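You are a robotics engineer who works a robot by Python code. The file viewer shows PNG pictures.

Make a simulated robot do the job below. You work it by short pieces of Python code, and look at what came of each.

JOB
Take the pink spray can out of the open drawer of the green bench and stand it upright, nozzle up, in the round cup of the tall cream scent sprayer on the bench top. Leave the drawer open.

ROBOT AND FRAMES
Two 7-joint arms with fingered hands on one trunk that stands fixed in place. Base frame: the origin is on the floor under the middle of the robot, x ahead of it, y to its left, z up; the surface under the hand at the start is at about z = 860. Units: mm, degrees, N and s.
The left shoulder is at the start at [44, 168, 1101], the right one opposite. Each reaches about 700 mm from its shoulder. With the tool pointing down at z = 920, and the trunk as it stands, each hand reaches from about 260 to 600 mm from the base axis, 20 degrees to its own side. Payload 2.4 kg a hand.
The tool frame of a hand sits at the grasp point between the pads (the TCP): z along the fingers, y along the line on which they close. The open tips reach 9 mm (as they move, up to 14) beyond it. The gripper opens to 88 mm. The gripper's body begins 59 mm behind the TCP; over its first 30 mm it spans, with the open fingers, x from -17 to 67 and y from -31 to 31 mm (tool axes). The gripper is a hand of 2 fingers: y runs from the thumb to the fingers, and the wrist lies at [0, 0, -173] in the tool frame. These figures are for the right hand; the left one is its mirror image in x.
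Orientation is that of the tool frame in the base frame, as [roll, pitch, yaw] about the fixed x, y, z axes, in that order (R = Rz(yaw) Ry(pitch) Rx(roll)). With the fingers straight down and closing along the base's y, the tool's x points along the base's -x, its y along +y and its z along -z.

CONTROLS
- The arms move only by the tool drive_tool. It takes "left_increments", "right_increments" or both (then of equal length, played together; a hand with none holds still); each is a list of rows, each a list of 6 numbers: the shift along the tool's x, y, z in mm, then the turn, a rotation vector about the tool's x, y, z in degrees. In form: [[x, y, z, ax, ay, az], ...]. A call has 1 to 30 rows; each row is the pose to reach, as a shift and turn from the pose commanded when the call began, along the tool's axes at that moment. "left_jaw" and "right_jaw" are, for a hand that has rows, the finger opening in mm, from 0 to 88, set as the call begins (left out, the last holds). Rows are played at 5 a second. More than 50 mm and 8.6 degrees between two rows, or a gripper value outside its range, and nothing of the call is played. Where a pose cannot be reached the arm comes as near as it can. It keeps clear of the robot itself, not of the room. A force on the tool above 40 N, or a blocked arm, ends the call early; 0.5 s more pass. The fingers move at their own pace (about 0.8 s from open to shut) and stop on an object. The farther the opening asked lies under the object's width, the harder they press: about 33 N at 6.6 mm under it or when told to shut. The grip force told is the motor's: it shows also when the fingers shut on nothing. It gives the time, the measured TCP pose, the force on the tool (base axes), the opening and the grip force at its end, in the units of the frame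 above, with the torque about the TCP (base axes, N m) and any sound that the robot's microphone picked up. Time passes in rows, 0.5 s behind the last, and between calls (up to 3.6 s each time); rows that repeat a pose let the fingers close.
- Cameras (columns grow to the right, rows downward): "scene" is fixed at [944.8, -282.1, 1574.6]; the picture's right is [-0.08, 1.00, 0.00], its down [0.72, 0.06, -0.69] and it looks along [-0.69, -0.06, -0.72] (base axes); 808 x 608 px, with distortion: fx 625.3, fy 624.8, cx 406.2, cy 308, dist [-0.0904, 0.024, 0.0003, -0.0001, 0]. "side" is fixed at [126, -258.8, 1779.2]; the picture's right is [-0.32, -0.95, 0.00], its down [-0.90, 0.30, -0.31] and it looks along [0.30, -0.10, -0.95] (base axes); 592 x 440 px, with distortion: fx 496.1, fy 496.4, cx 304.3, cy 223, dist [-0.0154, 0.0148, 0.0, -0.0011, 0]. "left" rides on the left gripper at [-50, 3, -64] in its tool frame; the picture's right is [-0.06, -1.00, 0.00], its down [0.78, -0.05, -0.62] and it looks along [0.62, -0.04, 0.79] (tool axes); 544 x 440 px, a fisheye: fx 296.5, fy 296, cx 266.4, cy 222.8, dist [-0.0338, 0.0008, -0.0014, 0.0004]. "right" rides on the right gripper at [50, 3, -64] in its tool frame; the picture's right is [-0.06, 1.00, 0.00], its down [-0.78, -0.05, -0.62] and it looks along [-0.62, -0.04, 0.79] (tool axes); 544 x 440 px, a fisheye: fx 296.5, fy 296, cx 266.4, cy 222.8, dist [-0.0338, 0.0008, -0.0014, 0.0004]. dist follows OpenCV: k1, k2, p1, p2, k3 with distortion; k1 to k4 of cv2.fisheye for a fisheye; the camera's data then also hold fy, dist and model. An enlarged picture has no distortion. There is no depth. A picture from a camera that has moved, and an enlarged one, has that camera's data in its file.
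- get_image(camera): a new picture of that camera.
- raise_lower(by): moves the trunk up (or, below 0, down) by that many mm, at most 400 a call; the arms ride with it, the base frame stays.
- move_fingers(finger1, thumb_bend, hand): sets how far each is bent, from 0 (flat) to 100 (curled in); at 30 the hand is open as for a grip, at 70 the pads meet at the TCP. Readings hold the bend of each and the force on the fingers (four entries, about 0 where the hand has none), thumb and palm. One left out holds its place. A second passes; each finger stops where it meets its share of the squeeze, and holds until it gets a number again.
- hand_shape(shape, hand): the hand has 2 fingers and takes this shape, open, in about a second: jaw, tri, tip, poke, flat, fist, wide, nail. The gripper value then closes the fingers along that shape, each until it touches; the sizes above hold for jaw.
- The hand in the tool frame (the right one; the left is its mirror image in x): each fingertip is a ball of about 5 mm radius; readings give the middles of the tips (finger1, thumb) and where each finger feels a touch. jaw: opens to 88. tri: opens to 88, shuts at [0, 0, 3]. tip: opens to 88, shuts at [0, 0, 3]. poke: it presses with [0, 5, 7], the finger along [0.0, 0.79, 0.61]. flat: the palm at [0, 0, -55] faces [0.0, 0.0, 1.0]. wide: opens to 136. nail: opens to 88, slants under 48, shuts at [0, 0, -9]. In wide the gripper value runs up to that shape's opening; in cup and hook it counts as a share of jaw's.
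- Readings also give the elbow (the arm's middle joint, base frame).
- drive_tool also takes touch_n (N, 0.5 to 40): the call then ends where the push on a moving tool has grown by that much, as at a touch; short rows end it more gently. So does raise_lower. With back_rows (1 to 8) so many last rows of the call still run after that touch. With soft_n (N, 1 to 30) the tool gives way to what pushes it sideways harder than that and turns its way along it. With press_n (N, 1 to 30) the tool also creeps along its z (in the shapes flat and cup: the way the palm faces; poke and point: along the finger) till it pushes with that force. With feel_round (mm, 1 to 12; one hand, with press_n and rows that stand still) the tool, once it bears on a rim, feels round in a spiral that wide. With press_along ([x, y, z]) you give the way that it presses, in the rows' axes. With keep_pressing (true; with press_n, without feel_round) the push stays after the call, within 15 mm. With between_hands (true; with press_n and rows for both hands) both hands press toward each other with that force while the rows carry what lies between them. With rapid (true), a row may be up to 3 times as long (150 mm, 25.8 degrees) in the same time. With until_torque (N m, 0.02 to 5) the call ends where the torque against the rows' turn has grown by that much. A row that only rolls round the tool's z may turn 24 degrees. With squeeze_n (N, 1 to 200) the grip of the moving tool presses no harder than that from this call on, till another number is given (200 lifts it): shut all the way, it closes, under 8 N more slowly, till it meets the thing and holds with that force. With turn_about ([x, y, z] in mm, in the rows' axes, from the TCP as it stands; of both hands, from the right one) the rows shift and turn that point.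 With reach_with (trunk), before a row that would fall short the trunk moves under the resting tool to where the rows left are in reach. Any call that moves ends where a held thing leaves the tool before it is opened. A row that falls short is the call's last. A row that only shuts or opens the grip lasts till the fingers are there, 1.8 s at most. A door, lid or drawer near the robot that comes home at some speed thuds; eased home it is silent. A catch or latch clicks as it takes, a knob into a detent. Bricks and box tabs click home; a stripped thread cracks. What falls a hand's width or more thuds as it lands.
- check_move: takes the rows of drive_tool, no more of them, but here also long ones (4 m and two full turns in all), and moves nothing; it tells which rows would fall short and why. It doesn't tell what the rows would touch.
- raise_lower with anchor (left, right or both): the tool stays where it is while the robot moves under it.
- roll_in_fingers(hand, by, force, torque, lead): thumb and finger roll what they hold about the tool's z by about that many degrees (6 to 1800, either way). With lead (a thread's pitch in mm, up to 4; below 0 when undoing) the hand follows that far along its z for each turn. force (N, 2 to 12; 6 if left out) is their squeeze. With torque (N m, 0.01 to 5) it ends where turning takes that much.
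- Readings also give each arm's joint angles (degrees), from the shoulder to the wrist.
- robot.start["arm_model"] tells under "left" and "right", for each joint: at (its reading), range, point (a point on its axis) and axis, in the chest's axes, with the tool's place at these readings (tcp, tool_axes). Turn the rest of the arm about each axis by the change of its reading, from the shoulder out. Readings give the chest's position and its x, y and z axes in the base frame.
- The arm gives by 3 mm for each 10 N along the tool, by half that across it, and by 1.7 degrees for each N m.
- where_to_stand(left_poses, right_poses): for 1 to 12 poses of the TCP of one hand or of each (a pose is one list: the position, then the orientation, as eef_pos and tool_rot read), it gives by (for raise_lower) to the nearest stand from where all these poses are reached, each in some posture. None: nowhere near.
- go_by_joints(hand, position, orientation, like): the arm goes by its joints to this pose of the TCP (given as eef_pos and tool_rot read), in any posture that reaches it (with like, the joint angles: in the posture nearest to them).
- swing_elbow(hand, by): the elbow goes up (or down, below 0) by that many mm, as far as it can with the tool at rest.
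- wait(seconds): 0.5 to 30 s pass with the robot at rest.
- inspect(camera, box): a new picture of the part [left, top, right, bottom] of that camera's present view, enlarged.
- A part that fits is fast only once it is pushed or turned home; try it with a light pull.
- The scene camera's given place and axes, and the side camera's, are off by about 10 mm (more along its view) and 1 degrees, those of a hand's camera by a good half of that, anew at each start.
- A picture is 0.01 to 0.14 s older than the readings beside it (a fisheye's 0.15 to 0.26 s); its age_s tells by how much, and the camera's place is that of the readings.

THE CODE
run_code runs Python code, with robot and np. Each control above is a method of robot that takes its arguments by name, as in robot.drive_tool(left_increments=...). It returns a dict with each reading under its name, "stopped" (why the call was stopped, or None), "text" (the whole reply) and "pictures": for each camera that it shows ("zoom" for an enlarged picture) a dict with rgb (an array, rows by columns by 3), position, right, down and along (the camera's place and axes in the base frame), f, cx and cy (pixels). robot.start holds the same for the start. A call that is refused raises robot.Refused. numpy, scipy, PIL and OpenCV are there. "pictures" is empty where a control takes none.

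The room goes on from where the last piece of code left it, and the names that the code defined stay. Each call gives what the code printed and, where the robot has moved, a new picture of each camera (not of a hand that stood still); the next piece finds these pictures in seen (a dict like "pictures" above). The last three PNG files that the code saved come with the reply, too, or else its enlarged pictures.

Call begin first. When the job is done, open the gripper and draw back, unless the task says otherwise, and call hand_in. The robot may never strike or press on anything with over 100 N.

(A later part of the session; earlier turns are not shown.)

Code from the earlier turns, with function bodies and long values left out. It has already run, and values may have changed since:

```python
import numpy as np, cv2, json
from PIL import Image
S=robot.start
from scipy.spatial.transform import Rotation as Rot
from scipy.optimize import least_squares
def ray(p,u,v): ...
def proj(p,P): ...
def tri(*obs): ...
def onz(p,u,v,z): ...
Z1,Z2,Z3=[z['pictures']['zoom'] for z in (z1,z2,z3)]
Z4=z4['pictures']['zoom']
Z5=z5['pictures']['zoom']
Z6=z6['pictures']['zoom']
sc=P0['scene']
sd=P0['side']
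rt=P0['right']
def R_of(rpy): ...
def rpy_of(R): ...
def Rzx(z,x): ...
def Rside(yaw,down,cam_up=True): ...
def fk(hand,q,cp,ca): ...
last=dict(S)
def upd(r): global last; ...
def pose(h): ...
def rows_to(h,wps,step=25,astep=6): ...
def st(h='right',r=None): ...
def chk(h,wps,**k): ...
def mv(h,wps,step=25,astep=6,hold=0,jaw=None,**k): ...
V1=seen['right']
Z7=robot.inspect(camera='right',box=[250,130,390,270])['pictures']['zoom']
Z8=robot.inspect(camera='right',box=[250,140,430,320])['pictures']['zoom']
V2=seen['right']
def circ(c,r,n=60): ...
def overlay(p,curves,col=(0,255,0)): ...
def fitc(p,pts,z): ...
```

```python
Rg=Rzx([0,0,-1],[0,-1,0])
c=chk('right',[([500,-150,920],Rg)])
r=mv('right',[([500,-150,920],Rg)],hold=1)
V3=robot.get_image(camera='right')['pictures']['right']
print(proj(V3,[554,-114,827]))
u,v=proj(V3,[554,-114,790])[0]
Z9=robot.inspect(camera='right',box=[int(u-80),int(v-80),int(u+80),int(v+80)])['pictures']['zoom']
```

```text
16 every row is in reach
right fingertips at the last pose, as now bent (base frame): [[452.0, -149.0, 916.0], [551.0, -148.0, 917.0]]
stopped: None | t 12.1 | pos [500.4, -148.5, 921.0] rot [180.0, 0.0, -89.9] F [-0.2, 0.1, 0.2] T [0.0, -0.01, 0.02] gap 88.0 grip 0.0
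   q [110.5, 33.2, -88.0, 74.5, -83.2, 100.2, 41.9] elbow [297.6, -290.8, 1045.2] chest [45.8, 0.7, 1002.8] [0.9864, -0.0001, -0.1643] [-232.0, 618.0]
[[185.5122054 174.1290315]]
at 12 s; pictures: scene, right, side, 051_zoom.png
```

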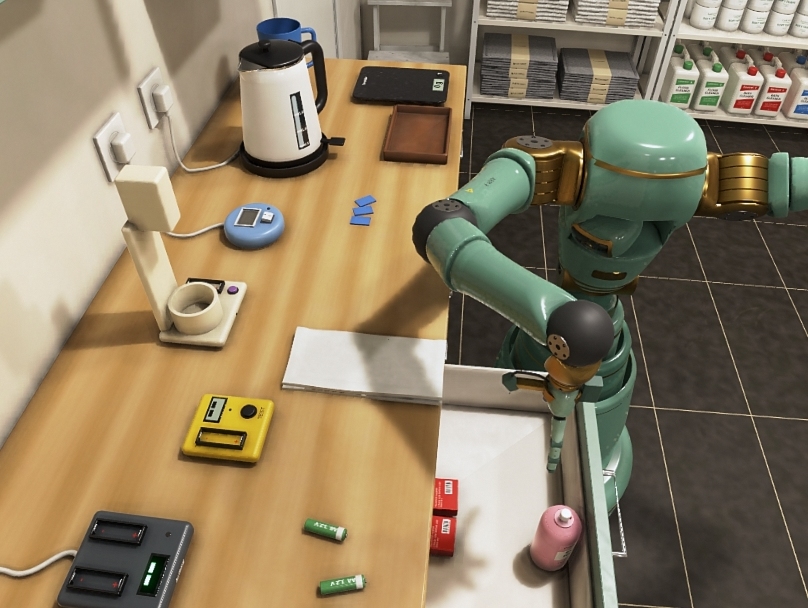

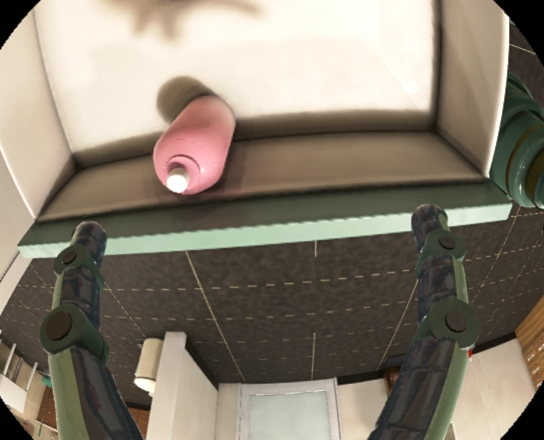

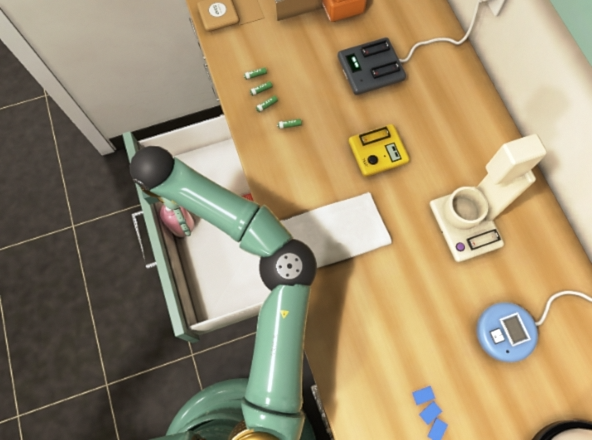

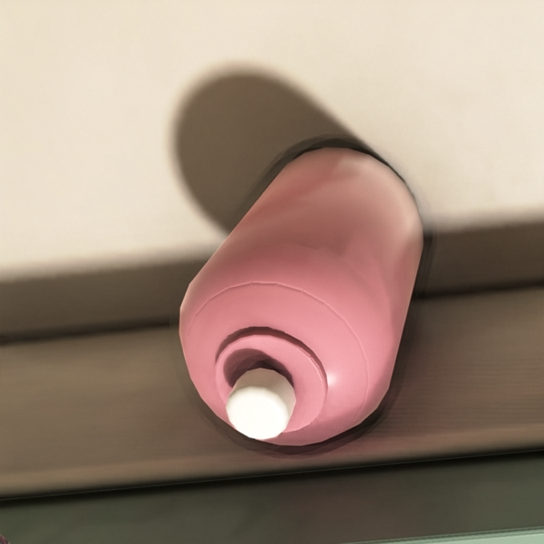

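```python
def camname(p):
    if np.linalg.norm(p['position']-sc['position'])<.5:return 'scene'
    if np.linalg.norm(p['position']-sd['position'])<.5:return 'side'
    return 'right'
CAL={k:np.zeros(6) for k in('scene','side','right')}
def cal(p,C=None):
    c=(C or CAL)[camname(p)]
    M=np.stack([p['right'],p['down'],p['along']],1)
    M2=M@Rot.from_rotvec(np.radians(c[3:])).as_matrix()
    q=dict(p);q['position']=p['position']+M@c[:3];q['right'],q['down'],q['along']=M2.T
    return q
OBS={
'nozzle':[(Z2,422,200),(Z4,247,166),(Z5,271,386),(Z7,200,359),(Z8,183,432),(Z9,257,413)],
'floorfar':[(Z7,222,482),(Z8,185,452),(Z5,168,502),(V3,77,170)],
'button':[(Z1,535,406),(Z3,222,375),(Z6,296,238)],
'cup':[(Z1,418,432),(Z3,246,251),(Z6,264,356)],
'h1':[(Z1,308,95),(Z3,355,72)],'h2':[(Z1,335,56),(Z3,381,131)],'h3':[(Z1,356,238),(Z3,299,141)],'h4':[(Z1,381,196),(Z3,326,190)],
'cloth4':[(sc,283,388),(rt,153,170),(sd,372,193)],
'cloth1':[(sc,298,327),(rt,135,94),(sd,391,244)],
'cloth2':[(sc,446,341),(rt,318,76),(V1,83,32)],
'handlefar':[(Z4,86,198),(Z7,420,338)],
'yknob':[(sc,249,410),(rt,144,212),(sd,373,159)],
}
FIX=[]
def ba():
    names=list(OBS);X0=np.concatenate([tri(*OBS[n])[0] for n in names])
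    def res(x):
        C={k:x[6*i:6*i+6] for i,k in enumerate(('scene','side','right'))}
        out=[x[0:6]/[7,7,12,.7,.7,.7],x[6:12]/[7,7,12,.7,.7,.7],x[12:18]/[4,4,4,.45,.45,.45]]
        for j,n in enumerate(names):
            X=x[18+3*j:21+3*j]
            for p,u,v in OBS[n]:
                s=1.2 if 'dist' in p else 2.5
                out.append((proj(cal(p,C),X)[0]-[u,v])/s)
        for X,p,u,v,s in FIX: out.append((proj(cal(p,C),X)[0]-[u,v])/s)
        return np.concatenate(out)
    s=least_squares(res,np.concatenate([np.zeros(18),X0]),loss='soft_l1')
    for i,k in enumerate(('scene','side','right')):CAL[k]=s.x[6*i:6*i+6];print(k,CAL[k].round(2))
    sig=np.sqrt(np.diag(np.linalg.inv(s.jac.T@s.jac)))
    for j,n in enumerate(names):
        X=s.x[18+3*j:21+3*j];print(n,X.round(1),sig[18+3*j:21+3*j].round(1),[np.round(proj(cal(p),X)[0]-[u,v],1).tolist() for p,u,v in OBS[n]])
    for X,p,u,v,s_ in FIX: print('fix',(proj(cal(p),X)[0]-[u,v]).round(1))
ba()
p,R=pose('right')
print(proj(cal(V3),[p+R@np.array(t) for t in last['right_fingertips']]),proj(V3,[p+R@np.array(t) for t in last['right_fingertips']]))
print(tri((Z7,200,359),(Z8,183,432),(Z9,257,413)))
```

```text
scene [-0.03 -3.81 12.44  0.47 -0.13 -1.22]
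side [ 0.22 -1.46 -3.64  0.29 -0.14  0.5 ]
right [ 6.71 -0.42  0.43  0.02  0.04 -0.08]
nozzle [ 554.7 -107.1  825.8] [1.2 0.9 4.2] [[0.3, -0.3], [0.3, -0.5], [-1.2, 0.1], [-1.4, -0.1], [1.5, -0.8], [-0.2, 0.7]]
floorfar [733.  -78.  702.7] [4.8 2.  6.4] [[0.2, 1.0], [2.4, 1.3], [-0.0, -0.9], [0.3, -4.4]]
button [ 270.2 -610.9  894.1] [2.4 4.1 6.2] [[-0.6, -0.1], [-0.8, -0.4], [0.0, -0.7]]
cup [ 330.9 -645.9  930.1] [2.7 4.2 5.9] [[1.0, 0.2], [2.4, 1.2], [0.3, 2.4]]
h1 [ 347.1 -636.3 1145.1] [3.2 4.4 5. ] [[-1.0, -0.4], [-1.0, 0.7]]
h2 [ 315.6 -636.4 1143.2] [3.2 4.5 5.1] [[1.2, 0.5], [1.2, -0.8]]
h3 [ 346.5 -635.7 1068.9] [3.  4.2 5.3] [[0.4, 0.2], [0.5, -0.3]]
h4 [ 315.9 -635.8 1069.3] [3.  4.3 5.4] [[-0.7, -0.2], [-0.7, 0.4]]
cloth4 [ 432.5 -497.5  873.8] [2.5 2.8 5.4] [[-2.0, -0.4], [0.5, -0.6], [-1.9, -0.3]]
cloth1 [ 322.  -496.9  877.4] [2.2 2.8 5.9] [[0.5, 0.2], [-0.1, -0.3], [0.3, -0.8]]
cloth2 [ 323.3 -276.6  875.4] [1.4 1.6 4.4] [[-0.5, 0.0], [0.5, -0.3], [0.0, 0.2]]
handlefar [582.5 -22.7 784.3] [5.2 2.7 8.5] [[-0.3, 0.3], [-0.3, 0.1]]
yknob [ 488.8 -523.1  895.1] [2.7 2.7 5.2] [[0.5, 0.4], [-0.9, 0.5], [0.0, 0.7]]
[[408.75057316 202.96284482]
 [ 96.98488195 219.68600563]] [[426.19213789 201.93552959]
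 [114.25290532 218.44364594]]
(array([ 558.2, -112.1,  825.7]), [2.7, 2.5, 5.0])
at 12 s; pictures: none, as the robot has not moved
```

```python
p,R=pose('right');tips=[p+R@np.array(t) for t in last['right_fingertips']];print(tips)
Za=robot.inspect(camera='scene',box=[500,380,620,500])['pictures']['zoom']
print(proj(cal(Za),tips),proj(Za,tips))
def crop(p,box,s=5):
    l,t,r,b=box;return cv2.resize(np.ascontiguousarray(p['rgb'][t:b,l:r]),None,fx=s,fy=s,interpolation=cv2.INTER_CUBIC)
Image.fromarray(Za['rgb']).save('a.png')
Image.fromarray(np.hstack([crop(V3,[50,190,130,290]),crop(V3,[390,190,470,290])])).save('b.png')
Image.fromarray(np.hstack([crop(sc,[350,120,470,190],4),crop(sc,[635,160,755,230],4)])).save('c.png')
for h in('right','left'):
    p=np.array(S[h+'_eef_pos']);R=R_of(S[h+'_tool_rot']);T=[p+R@np.array(t) for t in S[h+'_fingertips']]
    print(h,proj(cal(sc),T),proj(cal(sd),T))
```

```text
[array([ 451.40077276, -148.98552048,  917.5       ]), array([ 550.29974947, -148.31290827,  917.6       ])]
[[306.04545299 113.09859104]
 [330.90400724 457.86155718]] [[296.82787471  51.28296672]
 [326.79654855 386.37928242]]
right [[445.50387175 178.6260218 ]
 [362.86033693 172.92128924]] [[285.06247847 240.6105592 ]
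 [353.6335206  216.83945293]]
left [[730.17294576 220.50970127]
 [641.92106802 213.24074217]] [[ 37.68211279 286.52928233]
 [113.3875349  261.71221061]]
at 12 s; pictures: a.png, b.png, c.png
```

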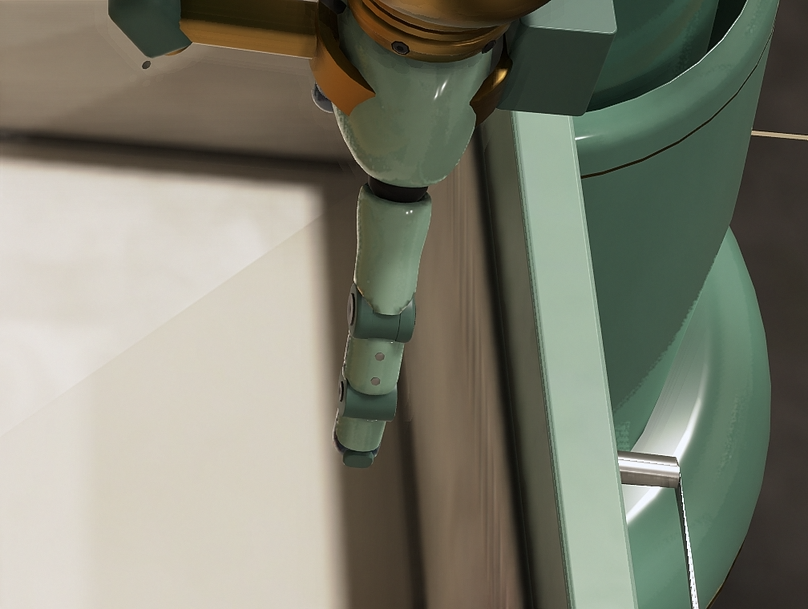

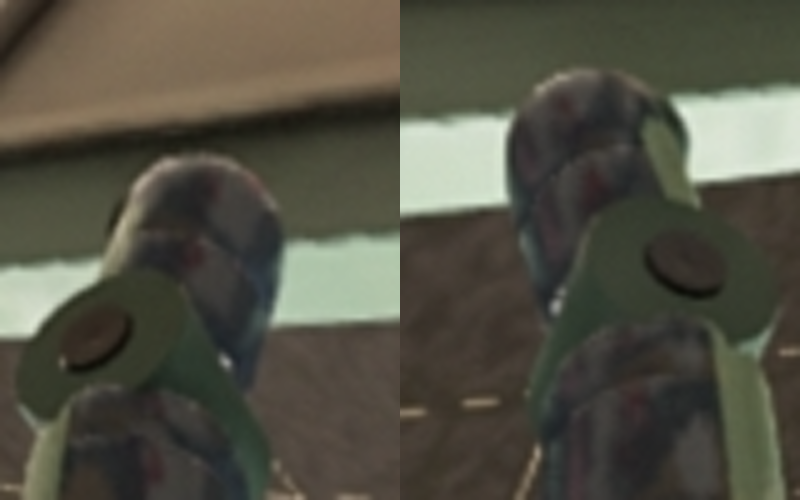

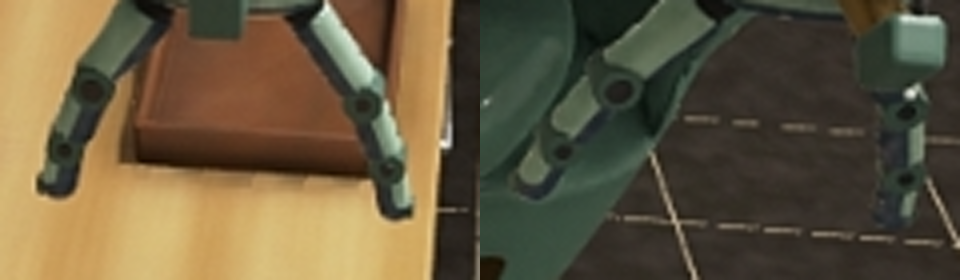

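```python
def tipsof(l,h):
    p=np.array(l[h+'_eef_pos']);R=R_of(l[h+'_tool_rot']);return [p+R@np.array(t) for t in l[h+'_fingertips']]
TR=tipsof(S,'right');TL=tipsof(S,'left');T3=tipsof(last,'right')
FIX=[(TR[0],sc,449,170.7,1.5),(TR[1],sc,364.5,165.5,1.5),(TL[0],sc,738.8,213,1.5),(TL[1],sc,648.3,205.8,1.5),(T3[1],Za,356,445,8),
(TR[0],sd,283,240,2),(TL[1],sd,108,261,2),(T3[0],V3,428,219.6,4),(T3[1],V3,91,236,4)]
ba()
for z in (680,690,700,710):
    print('bottom',z,fitc(cal(Z2),[(265,360),(268,398),(300,440),(350,463),(390,461),(425,437)],z),fitc(cal(Z7),[(106,160),(125,130),(170,113),(210,124),(232,148)],z),fitc(cal(Z8),[(88,208),(105,181),(145,166),(185,176),(203,197)],z),fitc(cal(Z4),[(358,236),(355,266),(335,287),(305,296),(275,288)],z),fitc(cal(Z9),[(285,167),(325,148),(370,155),(405,185),(422,225)],z))
for z in (790,800,810):
    print('seam',z,fitc(cal(Z2),[(335,215),(345,262),(385,300),(430,306),(470,290),(490,255)],z),fitc(cal(Z7),[(127,320),(145,282),(195,265),(240,279),(261,310)],z),fitc(cal(Z8),[(112,385),(135,350),(175,339),(215,349),(235,375)],z),fitc(cal(Z9),[(188,330),(215,295),(262,282),(320,300),(358,340),(367,385)],z))
```

```text
scene [-1.38 -0.45 22.78  0.19 -0.19 -1.45]
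side [ 3.5  -0.63  7.36  0.2  -0.3   0.52]
right [ 5.05 -5.75  8.29  0.01  0.22  0.03]
nozzle [ 554.6 -108.   817.9] [1.  0.9 1.7] [[3.8, -0.1], [-0.3, -0.7], [-2.0, -0.2], [-1.7, 0.8], [2.5, 1.2], [1.5, -2.0]]
floorfar [731.7 -78.4 695.4] [4.8 2.1 5.4] [[0.2, 0.8], [3.2, 1.8], [-0.1, -1.9], [0.0, -4.4]]
button [ 271.2 -612.5  882. ] [2.1 2.6 3.5] [[-0.6, -0.5], [-0.1, -0.3], [0.7, -0.5]]
cup [ 331.9 -647.4  918.3] [2.2 2.8 3.3] [[0.7, -0.2], [3.1, 1.2], [0.9, 2.2]]
h1 [ 348.2 -637.6 1133.5] [2.4 2.5 2.5] [[-1.3, -0.5], [-1.4, 1.0]]
h2 [ 316.8 -637.9 1131.4] [2.4 2.5 2.5] [[0.8, 0.3], [0.8, -0.6]]
h3 [ 347.6 -637.  1057.3] [2.3 2.5 2.7] [[0.3, 0.1], [0.3, -0.2]]
h4 [ 317.1 -637.2 1057.5] [2.4 2.5 2.7] [[-0.8, -0.3], [-0.8, 0.5]]
cloth4 [ 433.5 -498.2  863.3] [2.  2.4 3.3] [[-1.7, -0.4], [0.4, -0.6], [-1.9, -0.4]]
cloth1 [ 323.  -498.1  865.9] [1.9 2.1 3.6] [[0.7, 0.2], [-0.2, -0.3], [0.4, -0.8]]
cloth2 [ 324.1 -277.6  865.4] [1.3 1.3 2.1] [[0.3, -0.0], [-0.1, -0.3], [-0.0, 0.3]]
handlefar [582.  -23.8 776.8] [5.1 2.7 7.3] [[-0.4, 0.4], [-0.4, 0.2]]
yknob [ 489.6 -523.9  884.7] [2.  2.1 3.1] [[0.6, 0.4], [-1.0, 0.5], [0.0, 0.5]]
fix [-0.5  0.2]
fix [ 0.1 -0.7]
fix [-1.4  1.4]
fix [-0.4  0.8]
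fix [-9.8 -3.2]
fix [ 0.6 -0.5]
fix [ 1.2 -0. ]
fix [-2.7  0.5]
fix [-3.5  1.2]
bottom 680 [ 548.1 -103.8   27.6] [ 562.9 -105.3   27.9] [ 565.9 -105.9   28.4] [ 561.  -104.8   26.8] [ 558.2 -102.9   28.1]
bottom 690 [ 552.5 -105.9   27.3] [ 557.5 -106.1   27.2] [ 558.6 -107.2   27.4] [ 556.9 -106.3   26.5] [ 556.  -105.9   27.3]
bottom 700 [ 556.8 -108.    27. ] [ 552.2 -107.1   26.5] [ 551.4 -108.4   26.5] [ 553.  -107.7   26.2] [ 553.8 -109.1   26.3]
bottom 710 [ 561.1 -110.    26.7] [ 547.  -107.9   25.9] [ 544.1 -109.7   25.5] [ 549.  -109.2   26. ] [ 551.6 -112.4   25.3]
seam 790 [ 551.1 -106.4   22.3] [ 560.  -106.8   22.7] [ 561.2 -108.2   22.1] [ 557.5 -104.2   22.7]
seam 800 [ 556.  -108.8   22. ] [ 552.7 -108.    21.9] [ 550. -110.   21.] [ 554.1 -109.2   21.5]
seam 810 [ 561.  -111.1   21.7] [ 545.3 -109.2   21. ] [ 538.7 -111.9   19.8] [ 550.6 -114.1   20.3]
at 12 s; pictures: none, as the robot has not moved
```

```python
CAN=np.array([554.7,-107.7,695])
c=chk('right',[([554.7,-107.7,900],Rg),([554.7,-107.7,776],Rg)])
if 'every row' in c['text']:
    r=mv('right',[([554.7,-107.7,900],Rg),([554.7,-107.7,855],Rg)],step=15,hold=1)
    V4=robot.get_image(camera='right')['pictures']['right']
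    u,v=proj(cal(V4),[554,-108,790])[0]
    Z10=robot.inspect(camera='right',box=[int(u-110),int(v-110),int(u+110),int(v+110)])['pictures']['zoom']
    def canmodel(c): return [circ(c,26.8),circ(c+[0,0,93],26.8),circ(c+[0,0,103],22),circ(c+[0,0,123],6.5)]
    Image.fromarray(overlay(cal(Z10),canmodel(CAN))).save('a.png')
```

```text
8 every row is in reach
right fingertips at the last pose, as now bent (base frame): [[507.0, -108.0, 771.0], [606.0, -108.0, 773.0]]
stopped: None | t 14.2 | pos [557.0, -107.4, 855.0] rot [180.0, -0.1, -90.1] F [0.3, -0.3, -0.6] T [0.01, 0.0, -0.01] gap 88.0 grip 0.2
   q [103.1, 16.4, -90.6, 48.6, -87.7, 92.6, 32.2] elbow [327.9, -220.1, 1016.4] chest [45.9, 0.9, 1002.8] [0.9864, -0.0001, -0.1644] [-232.0, 618.0]
at 14 s; pictures: scene, right, side, a.png
```

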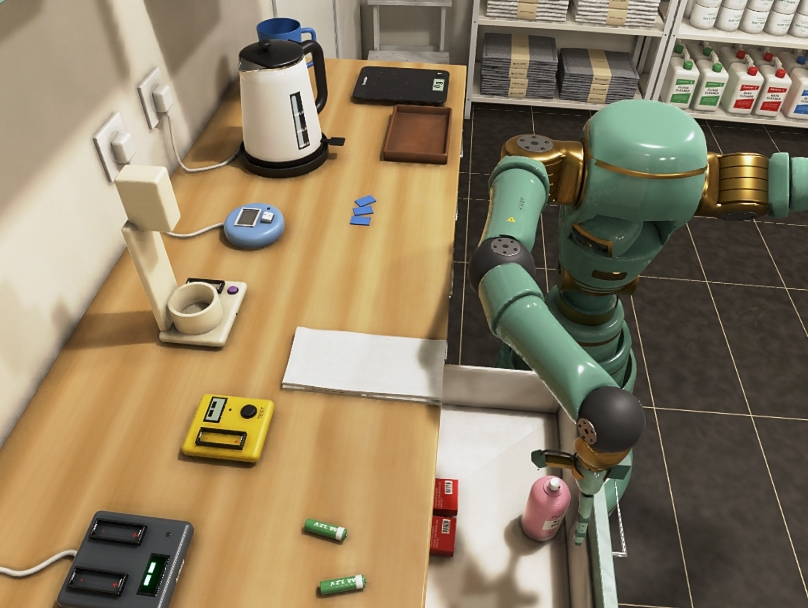

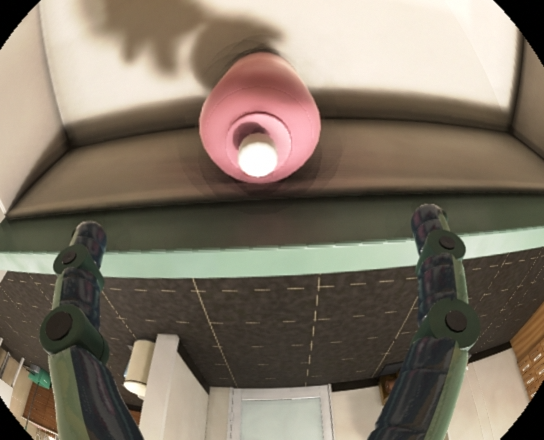

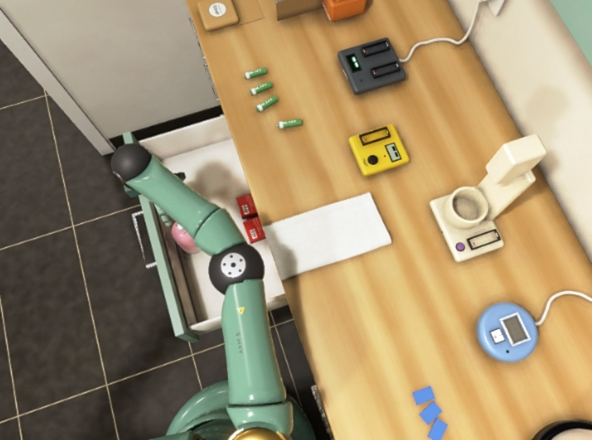

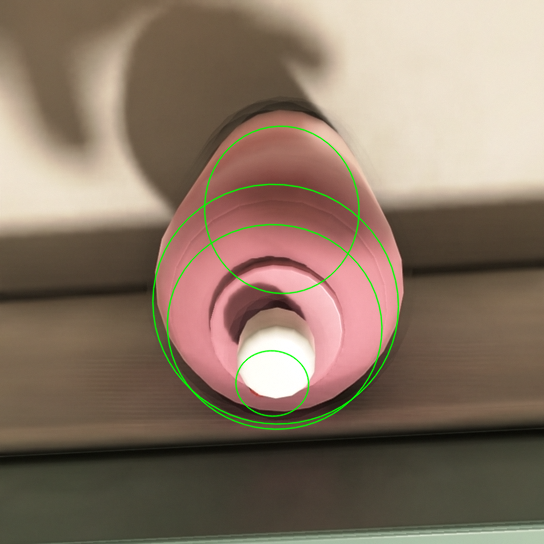

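```python
s2=robot.get_image(camera='scene')['pictures']['scene'];d2=robot.get_image(camera='side')['pictures']['side'];h2=robot.get_image(camera='right')['pictures']['right']
def ov(p,box,s):
    q=dict(p);q['rgb']=overlay(cal(p),canmodel(CAN));return crop(q,box,s)
Image.fromarray(np.hstack([crop(sc,[480,440,640,600],3),crop(seen['scene'],[480,440,640,600],3),ov(s2,[480,440,640,600],3)])).save('a.png')
Image.fromarray(np.hstack([crop(sd,[120,160,240,280],4),crop(seen['side'],[120,160,240,280],4),ov(d2,[120,160,240,280],4)])).save('b.png')
Image.fromarray(overlay(cal(h2),canmodel(CAN))).save('c.png')
```

```text
at 14 s; pictures: a.png, b.png, c.png
```

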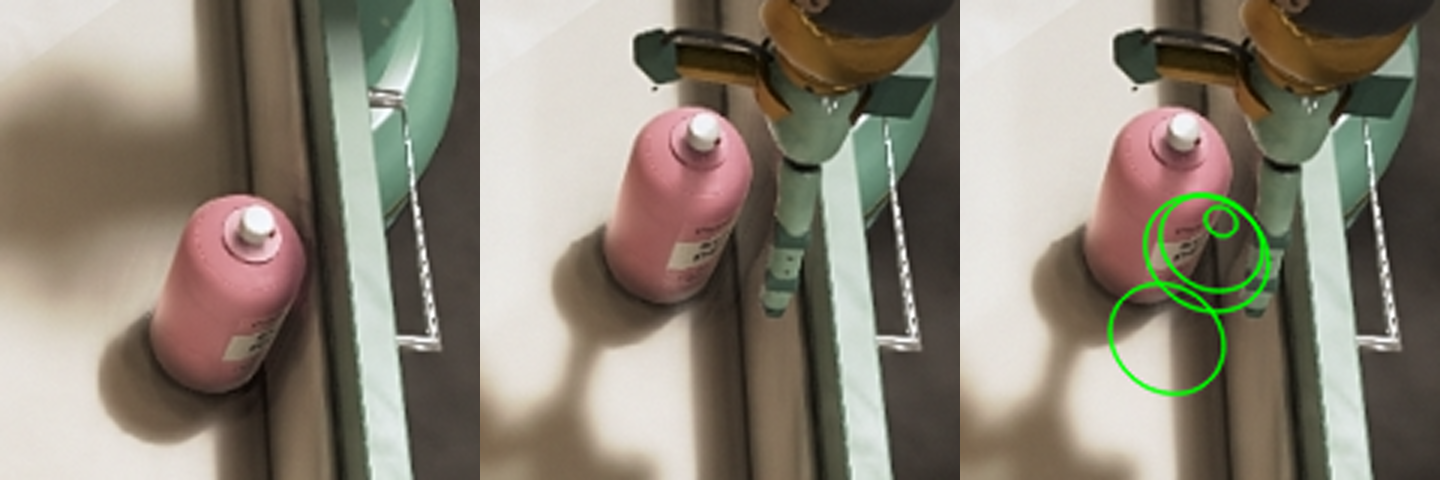

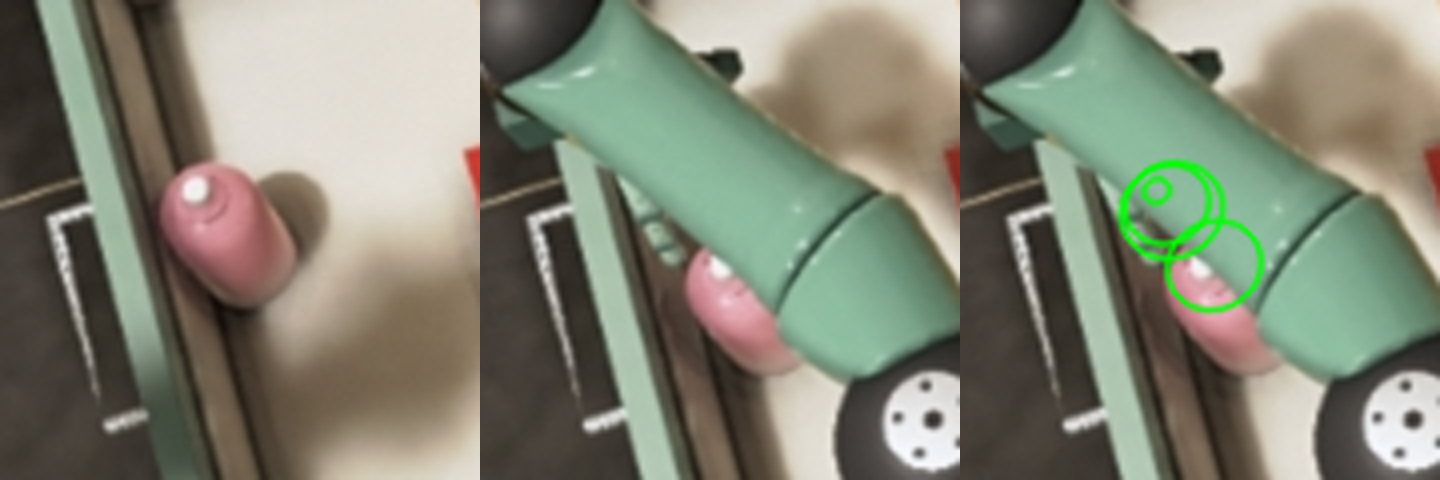

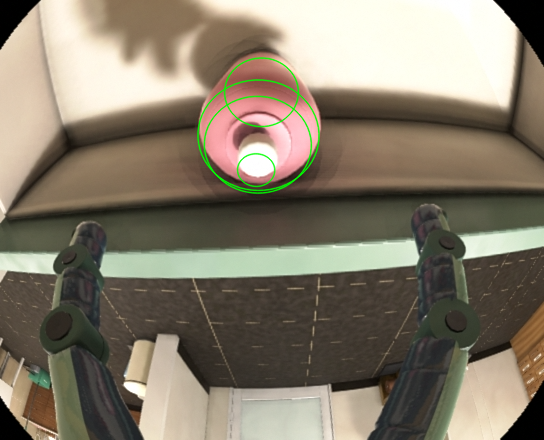

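```python
print(h2['age_s'],s2['age_s'],d2['age_s'])
r=upd(robot.wait(seconds=1.5));st();print(r['text'])
h3=robot.get_image(camera='right')['pictures']['right']
Image.fromarray(overlay(cal(h3),canmodel(CAN))).save('c.png')
```

```text
0.218 0.04 0.024
stopped: None | t 15.7 | pos [557.0, -107.2, 855.1] rot [180.0, 0.0, -90.0] F [-0.5, 0.0, 0.8] T [0.03, 0.01, -0.02] gap 88.0 grip 0.0
   q [103.1, 16.4, -90.6, 48.6, -87.7, 92.6, 32.2] elbow [327.9, -220.1, 1016.4] chest [45.9, 0.9, 1002.8] [0.9864, -0.0001, -0.1645] [-232.0, 618.0]
time: 15.7
left_eef_pos: [297.9, 232.8, 1057.9]
left_tool_rot: [-179.9, -0.2, -180.0]
left_force: [0.7, 0.3, -0.1]
left_mean force: [0.0, -0.12, 0.16]
left_torque: [-0.01, -0.01, 0.01]
left_finger_gap: 87.8
left_grip_force: 0.1
left_shape: jaw
left_bend: [30.0, 30.0]
left_finger forces: [0.1, 0.1, 0.0, 0.1, 0.0, 0.1]
left_fingertips: [[0.5, 48.8, 2.9], [0.2, -50.5, 3.0]]
left_joint angles: [151.3, 63.8, -98.7, 112.2, -52.5, 115.5, -34.6]
left_elbow: [154.3, 395.2, 1108.9]
right_eef_pos: [557.0, -107.2, 855.1]
right_tool_rot: [180.0, 0.0, -90.0]
right_force: [-0.5, 0.0, 0.8]
right_mean force: [0.2, 0.11, -0.19]
right_torque: [0.03, 0.01, -0.02]
right_finger_gap: 88.0
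right_grip_force: 0.0
right_shape: jaw
right_bend: [30.0, 30.0]
right_finger forces: [0.0, 0.0, 0.0, 0.0, 0.0, 0.0]
right_fingertips: [[0.4, 49.0, 3.5], [-0.1, -49.9, 3.4]]
right_joint angles: [103.1, 16.4, -90.6, 48.6, -87.7, 92.6, 32.2]
right_elbow: [327.9, -220.1, 1016.4]
trunk travel left (down, up): [-232.0, 618.0]
chest position: [45.9, 0.9, 1002.8]
chest axes: [[0.9864, -0.0001, -0.1645], [0.0, 1.0, -0.0008], [0.1645, 0.0008, 0.9864]]
at 16 s; pictures: scene, side, c.png
```

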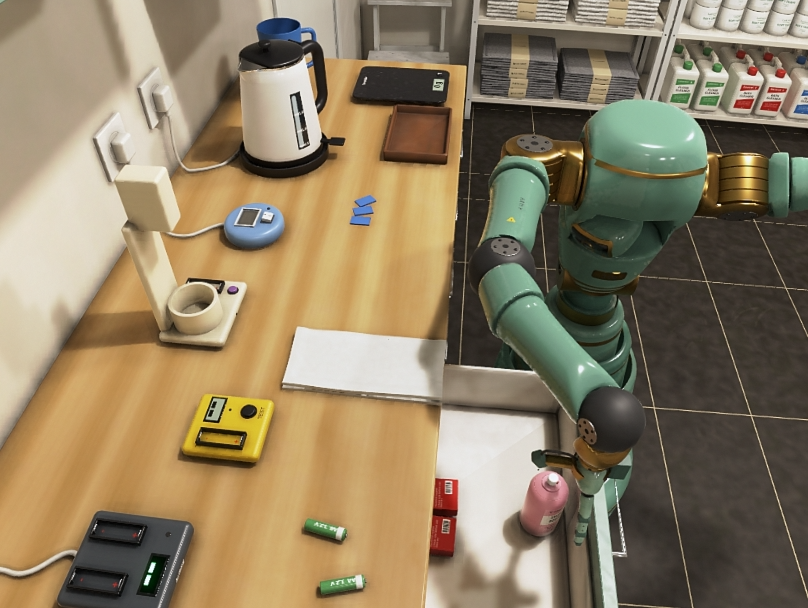

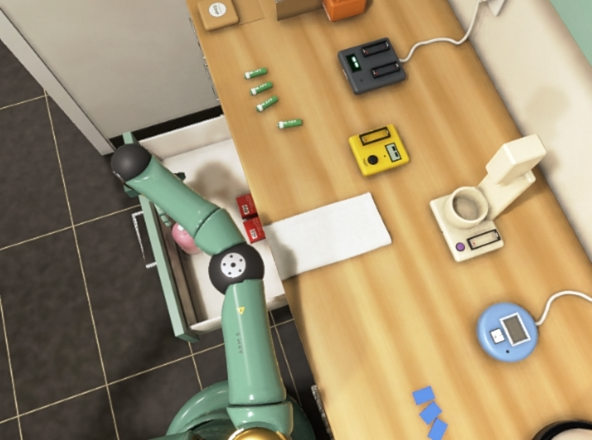

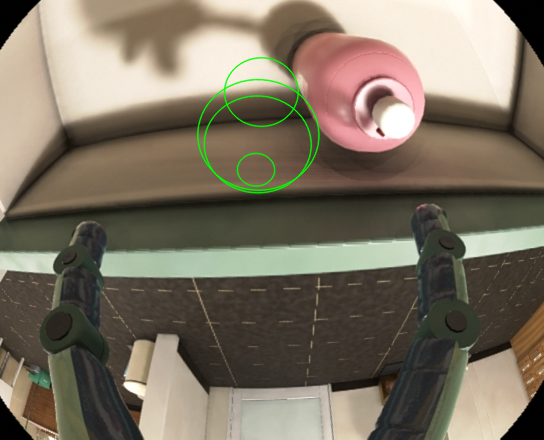

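```python
s3=seen['scene']
Z11=robot.inspect(camera='right',box=[280,10,450,180])['pictures']['zoom']
Z12=robot.inspect(camera='scene',box=[490,450,610,560])['pictures']['zoom']
print(onz(cal(h3),397,120,818),onz(cal(s3),551,479,818),tri((cal(h3),397,120),(cal(s3),551,479)))
```

```text
[ 505.2 -125.9  818. ] [ 507.6 -125.2  818. ] (array([ 499.3, -121.8,  804.4]), [0.6, 0.6])
at 16 s; pictures: 065_zoom.png, 066_zoom.png
```

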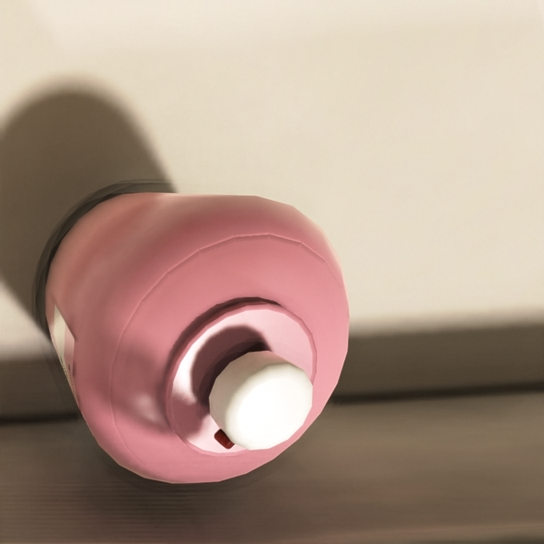

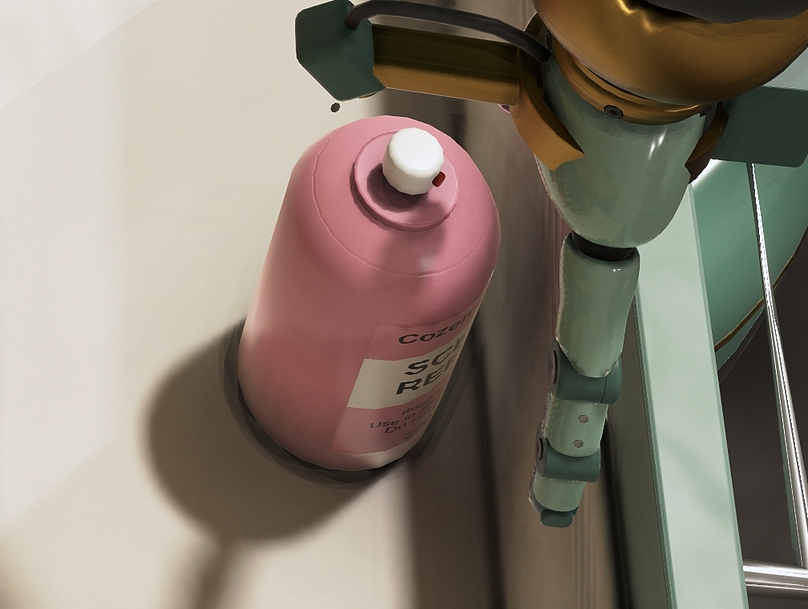

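```python
print(onz(cal(Z11),269,406,818),onz(cal(Z12),415,153,818))
print(fitc(cal(Z12),[(239,355),(245,400),(280,445),(335,469),(385,464),(415,440)],695))
r=mv('right',[([505,-125,860],Rg)],step=15,hold=4)
V5=robot.get_image(camera='right')['pictures']['right']
CAN=np.array([505.2,-125.5,695])
u,v=proj(cal(V5),CAN+[0,0,95])[0]
Z13=robot.inspect(camera='right',box=[int(u-110),int(v-110),int(u+110),int(v+110)])['pictures']['zoom']
Image.fromarray(overlay(cal(Z13),canmodel(CAN))).save('a.png')
```

```text
[ 504.7 -126.   818. ] [ 505.6 -122.3  818. ]
[ 505.8 -121.4   26.2]
stopped: None | t 17.4 | pos [503.6, -126.7, 860.1] rot [180.0, 0.0, -90.0] F [0.9, -0.7, -0.3] T [0.0, 0.02, -0.02] gap 88.0 grip 0.2
   q [103.7, 31.0, -90.0, 76.2, -87.0, 93.0, 45.1] elbow [305.7, -284.8, 1019.9] chest [45.8, 0.6, 1002.8] [0.9864, -0.0001, -0.1643] [-232.0, 618.0]
at 17 s; pictures: scene, right, side, a.png
```

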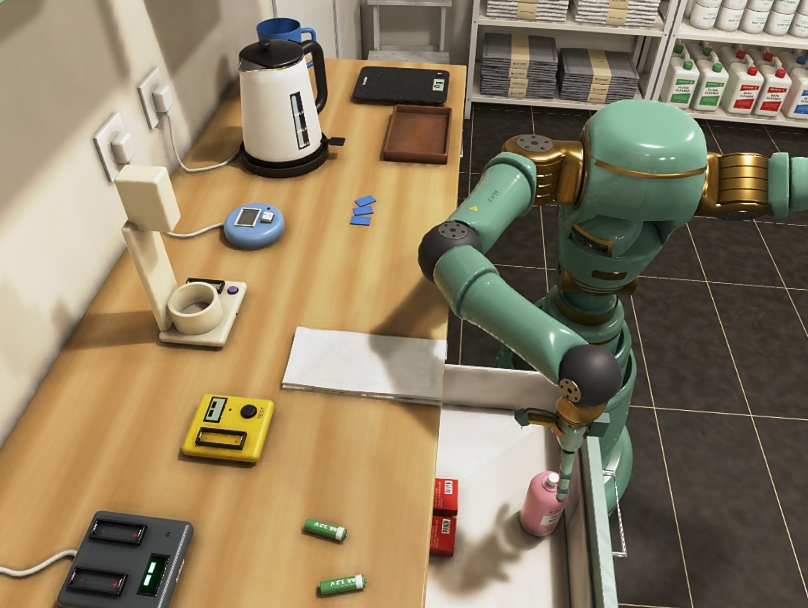

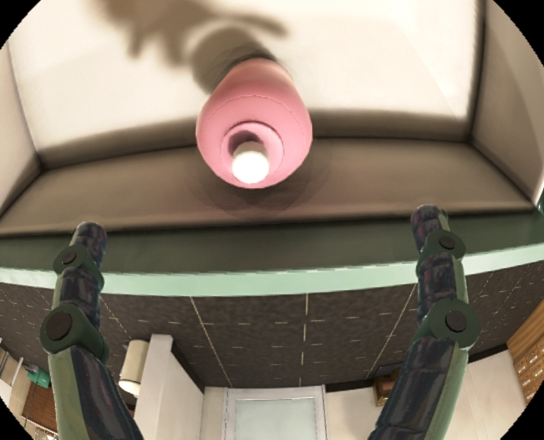

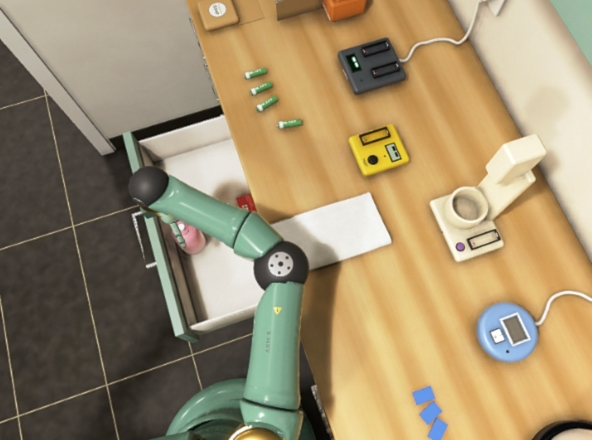

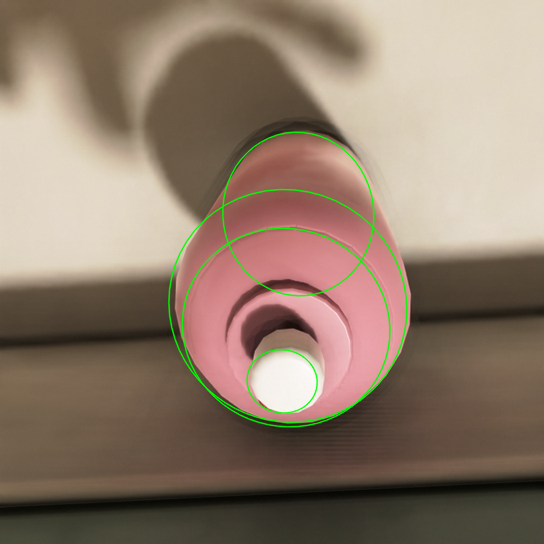

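```python
OBS['nozzle2']=[(Z11,269,406),(Z12,415,153),(Z13,284,383)]
ba()
```

```text
scene [-2.05 -0.35 24.88  0.25 -0.17 -1.25]
side [ 2.81 -0.13  8.33  0.24 -0.24  0.57]
right [ 4.72 -4.95  8.71  0.11  0.15  0.11]
nozzle [ 554.4 -109.   818.7] [0.9 1.1 1.6] [[7.7, 0.2], [-0.2, -0.8], [-0.7, -0.4], [-2.0, 1.0], [2.5, 2.0], [2.2, -5.9]]
floorfar [732.4 -79.5 694.6] [4.7 2.1 5.3] [[0.2, 0.8], [3.1, 1.6], [0.0, -1.9], [-0.0, -5.3]]
button [ 271.  -611.7  883.8] [2.  2.6 3.4] [[-0.2, -0.1], [-0.2, -0.4], [0.2, -0.5]]
cup [ 331.4 -646.5  920. ] [2.2 2.8 3.2] [[1.1, 0.2], [2.9, 1.1], [0.3, 2.4]]
h1 [ 347.5 -636.7 1134.5] [2.3 2.5 2.5] [[-1.4, -0.5], [-1.5, 1.0]]
h2 [ 316.2 -636.9 1132.4] [2.3 2.5 2.4] [[0.7, 0.3], [0.7, -0.5]]
h3 [ 347.  -636.2 1058.6] [2.2 2.4 2.7] [[0.3, 0.1], [0.4, -0.2]]
h4 [ 316.5 -636.4 1058.8] [2.3 2.5 2.7] [[-0.8, -0.3], [-0.8, 0.5]]
cloth4 [ 432.7 -498.2  864.8] [1.9 2.3 3.2] [[-1.5, -0.4], [0.4, -0.6], [-1.8, -0.3]]
cloth1 [ 322.7 -497.9  867.6] [1.9 2.2 3.5] [[0.9, 0.3], [-0.3, -0.3], [0.5, -0.9]]
cloth2 [ 324.2 -278.   865.8] [1.3 1.4 2.1] [[0.5, 0.3], [-0.0, -0.5], [-0.2, 0.2]]
handlefar [582.  -24.9 777.4] [5.1 2.8 7.3] [[-0.4, 0.4], [-0.4, 0.2]]
yknob [ 488.7 -523.9  886.1] [2.  2.1 3.1] [[0.8, 0.5], [-1.1, 0.6], [0.2, 0.6]]
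nozzle2 [ 505.2 -124.8  818.3] [1.  1.  1.6] [[-0.5, 2.4], [-3.5, -0.7], [0.2, -0.7]]
fix [-0.5  0.2]
fix [-0.1 -0.5]
fix [-0.4  0.5]
fix [0.3 0.2]
fix [-2.9 -0.7]
fix [ 0.6 -0.5]
fix [0.8 0.2]
fix [-0.7 -2.2]
fix [-3.1 -0.6]
at 17 s; pictures: none, as the robot has not moved
```

```python
r=mv('right',[([504.5,-125,805],Rg)],step=8,hold=2,touch_n=4)
V6=robot.get_image(camera='right')['pictures']['right']
Image.fromarray(overlay(cal(V6),canmodel(CAN))).save('a.png')
```

```text
stopped: None | t 20.2 | pos [505.2, -123.1, 803.4] rot [180.0, 0.0, -90.0] F [0.1, -1.0, 0.0] T [0.02, 0.03, 0.0] gap 88.0 grip 0.1
   q [98.8, 30.6, -93.9, 75.9, -89.5, 85.7, 45.2] elbow [305.6, -282.6, 996.5] chest [44.0, 0.0, 1003.6] [0.9865, -0.0001, -0.1635] [-232.0, 618.0]
at 20 s; pictures: scene, right, side, a.png
```

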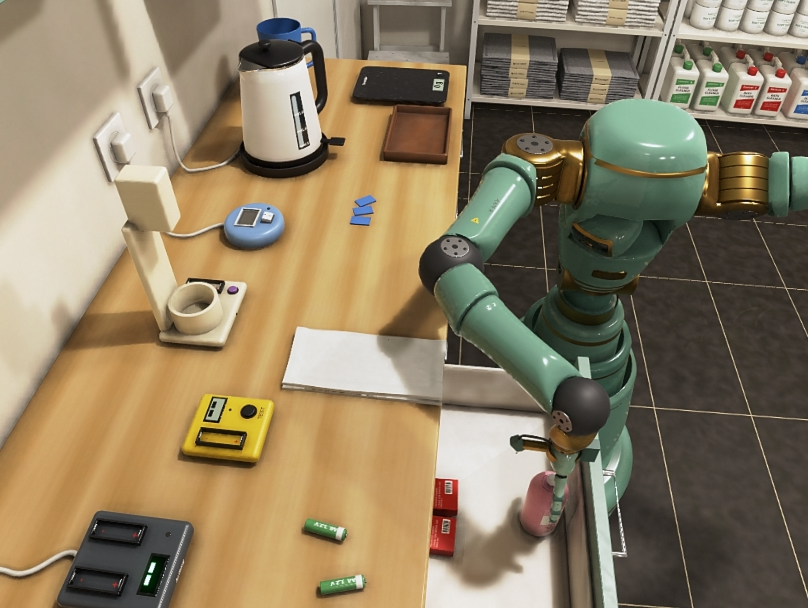

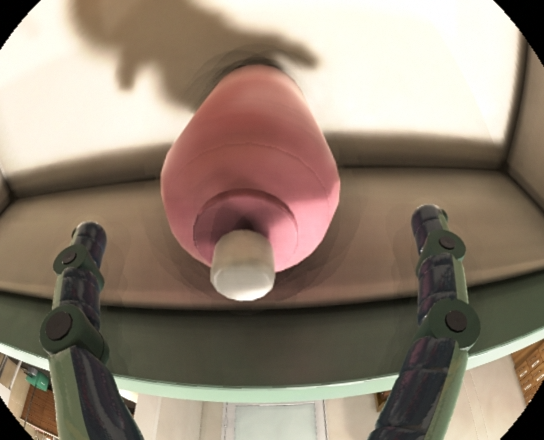

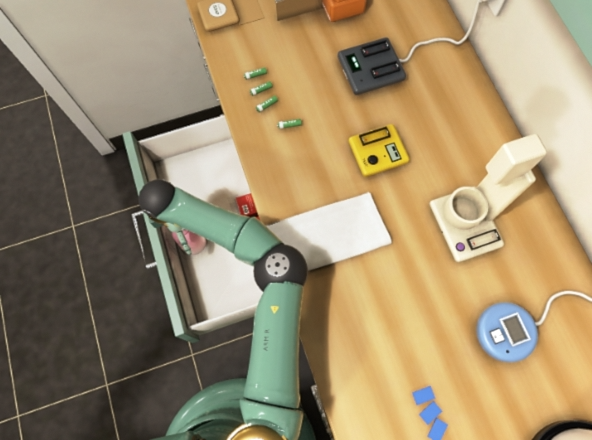

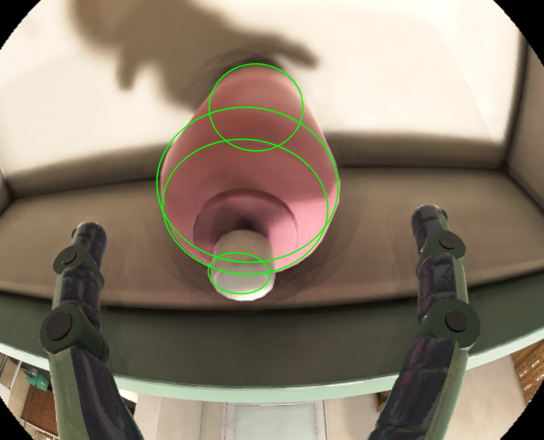

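```python
r=mv('right',[([505,-124.5,776.5],Rg)],step=6,hold=2,touch_n=3)
if r['stopped'] is None:
    r=upd(robot.drive_tool(right_increments=[[0]*6]*8,right_jaw=0,squeeze_n=20));st()
    print({k:last[k] for k in last if k.startswith('right_fing') or k.startswith('right_bend') or 'touch' in k})
```

```text
stopped: None | t 21.9 | pos [504.6, -125.4, 777.5] rot [180.0, 0.0, -90.0] F [0.1, -0.8, -0.9] T [-0.03, 0.01, -0.03] gap 88.0 grip 0.1
   q [95.8, 30.5, -94.9, 75.3, -91.3, 82.7, 44.9] elbow [306.3, -281.5, 985.8] chest [44.0, 0.0, 1003.6] [0.9865, -0.0001, -0.1635] [-232.0, 618.0]
stopped: None | t 25.7 | pos [504.6, -125.5, 777.4] rot [180.0, 0.0, -90.0] F [-0.4, -0.6, -0.4] T [0.05, 0.03, -0.01] gap 44.6 grip 19.6
   q [95.8, 30.5, -94.9, 75.3, -91.3, 82.7, 44.9] elbow [306.3, -281.5, 985.8] chest [44.1, 0.0, 1003.6] [0.9865, -0.0001, -0.1636] [-232.0, 618.0]
{'right_finger_gap': 44.6, 'right_bend': [51.0, 48.0], 'right_finger forces': [20.4, 0.0, 0.0, 0.1, 20.4, 0.0], 'right_fingertips': [[-0.1, 25.2, 3.2], [0.0, -30.7, 3.1]], 'right_touch': [[0.4, 24.2, 3.1], [1.3, -29.4, 2.5]]}
at 26 s; pictures: scene, right, side
```

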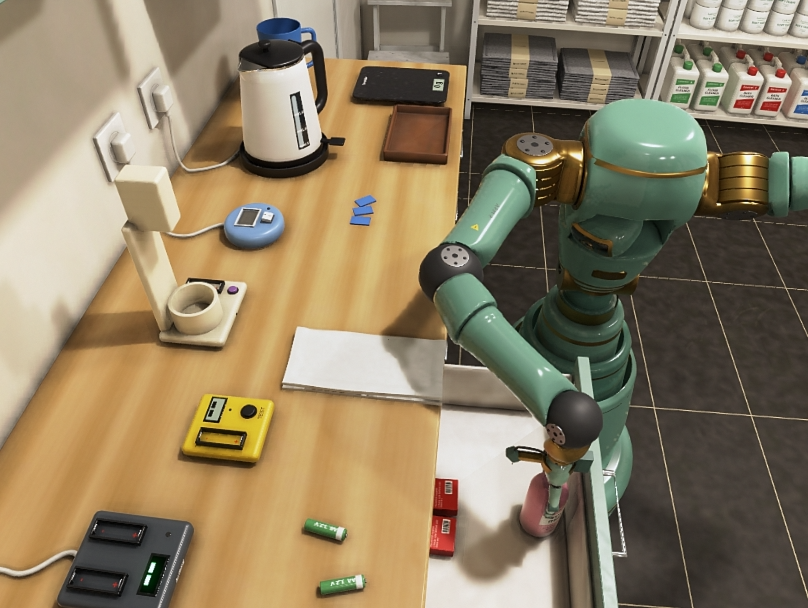

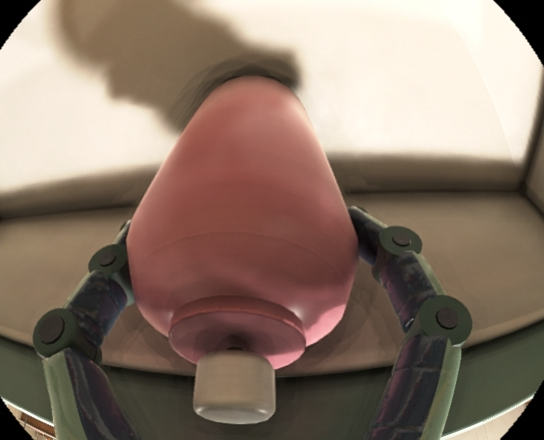

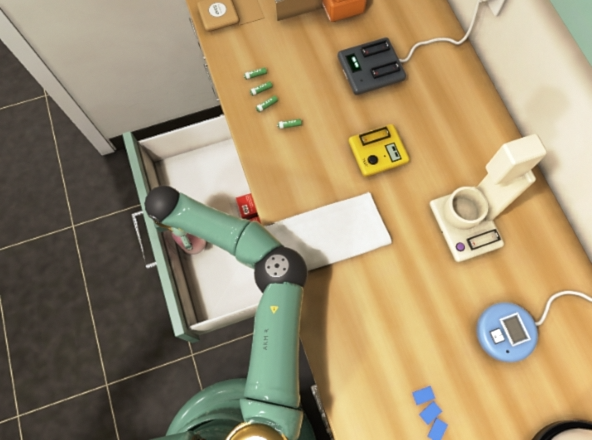

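```python
def fing(): print({k:last[k] for k in ('right_finger forces','right_fingertips','right_touch','right_mean force') if k in last})
p,R=pose('right')
r=mv('right',[(p+[0,0,25],None)],step=5,hold=4);fing()
```

```text
stopped: None | t 27.6 | pos [505.5, -125.3, 801.8] rot [180.0, 0.0, -90.0] F [-0.8, -0.2, -1.9] T [0.03, 0.0, 0.0] gap 44.6 grip 20.0
   q [98.3, 30.9, -93.8, 76.2, -89.9, 85.6, 45.2] elbow [306.4, -283.6, 996.4] chest [44.2, 0.0, 1003.6] [0.9865, -0.0001, -0.1637] [-232.0, 618.0]
{'right_finger forces': [20.3, 0.0, 0.0, 0.0, 20.4, 0.0], 'right_fingertips': [[-0.1, 25.2, 3.2], [0.0, -30.7, 3.1]], 'right_touch': [[0.7, 23.5, 2.6], [1.5, -29.6, 3.8]], 'right_mean force': [0.05, -0.07, -1.88]}
at 28 s; pictures: scene, right, side
```

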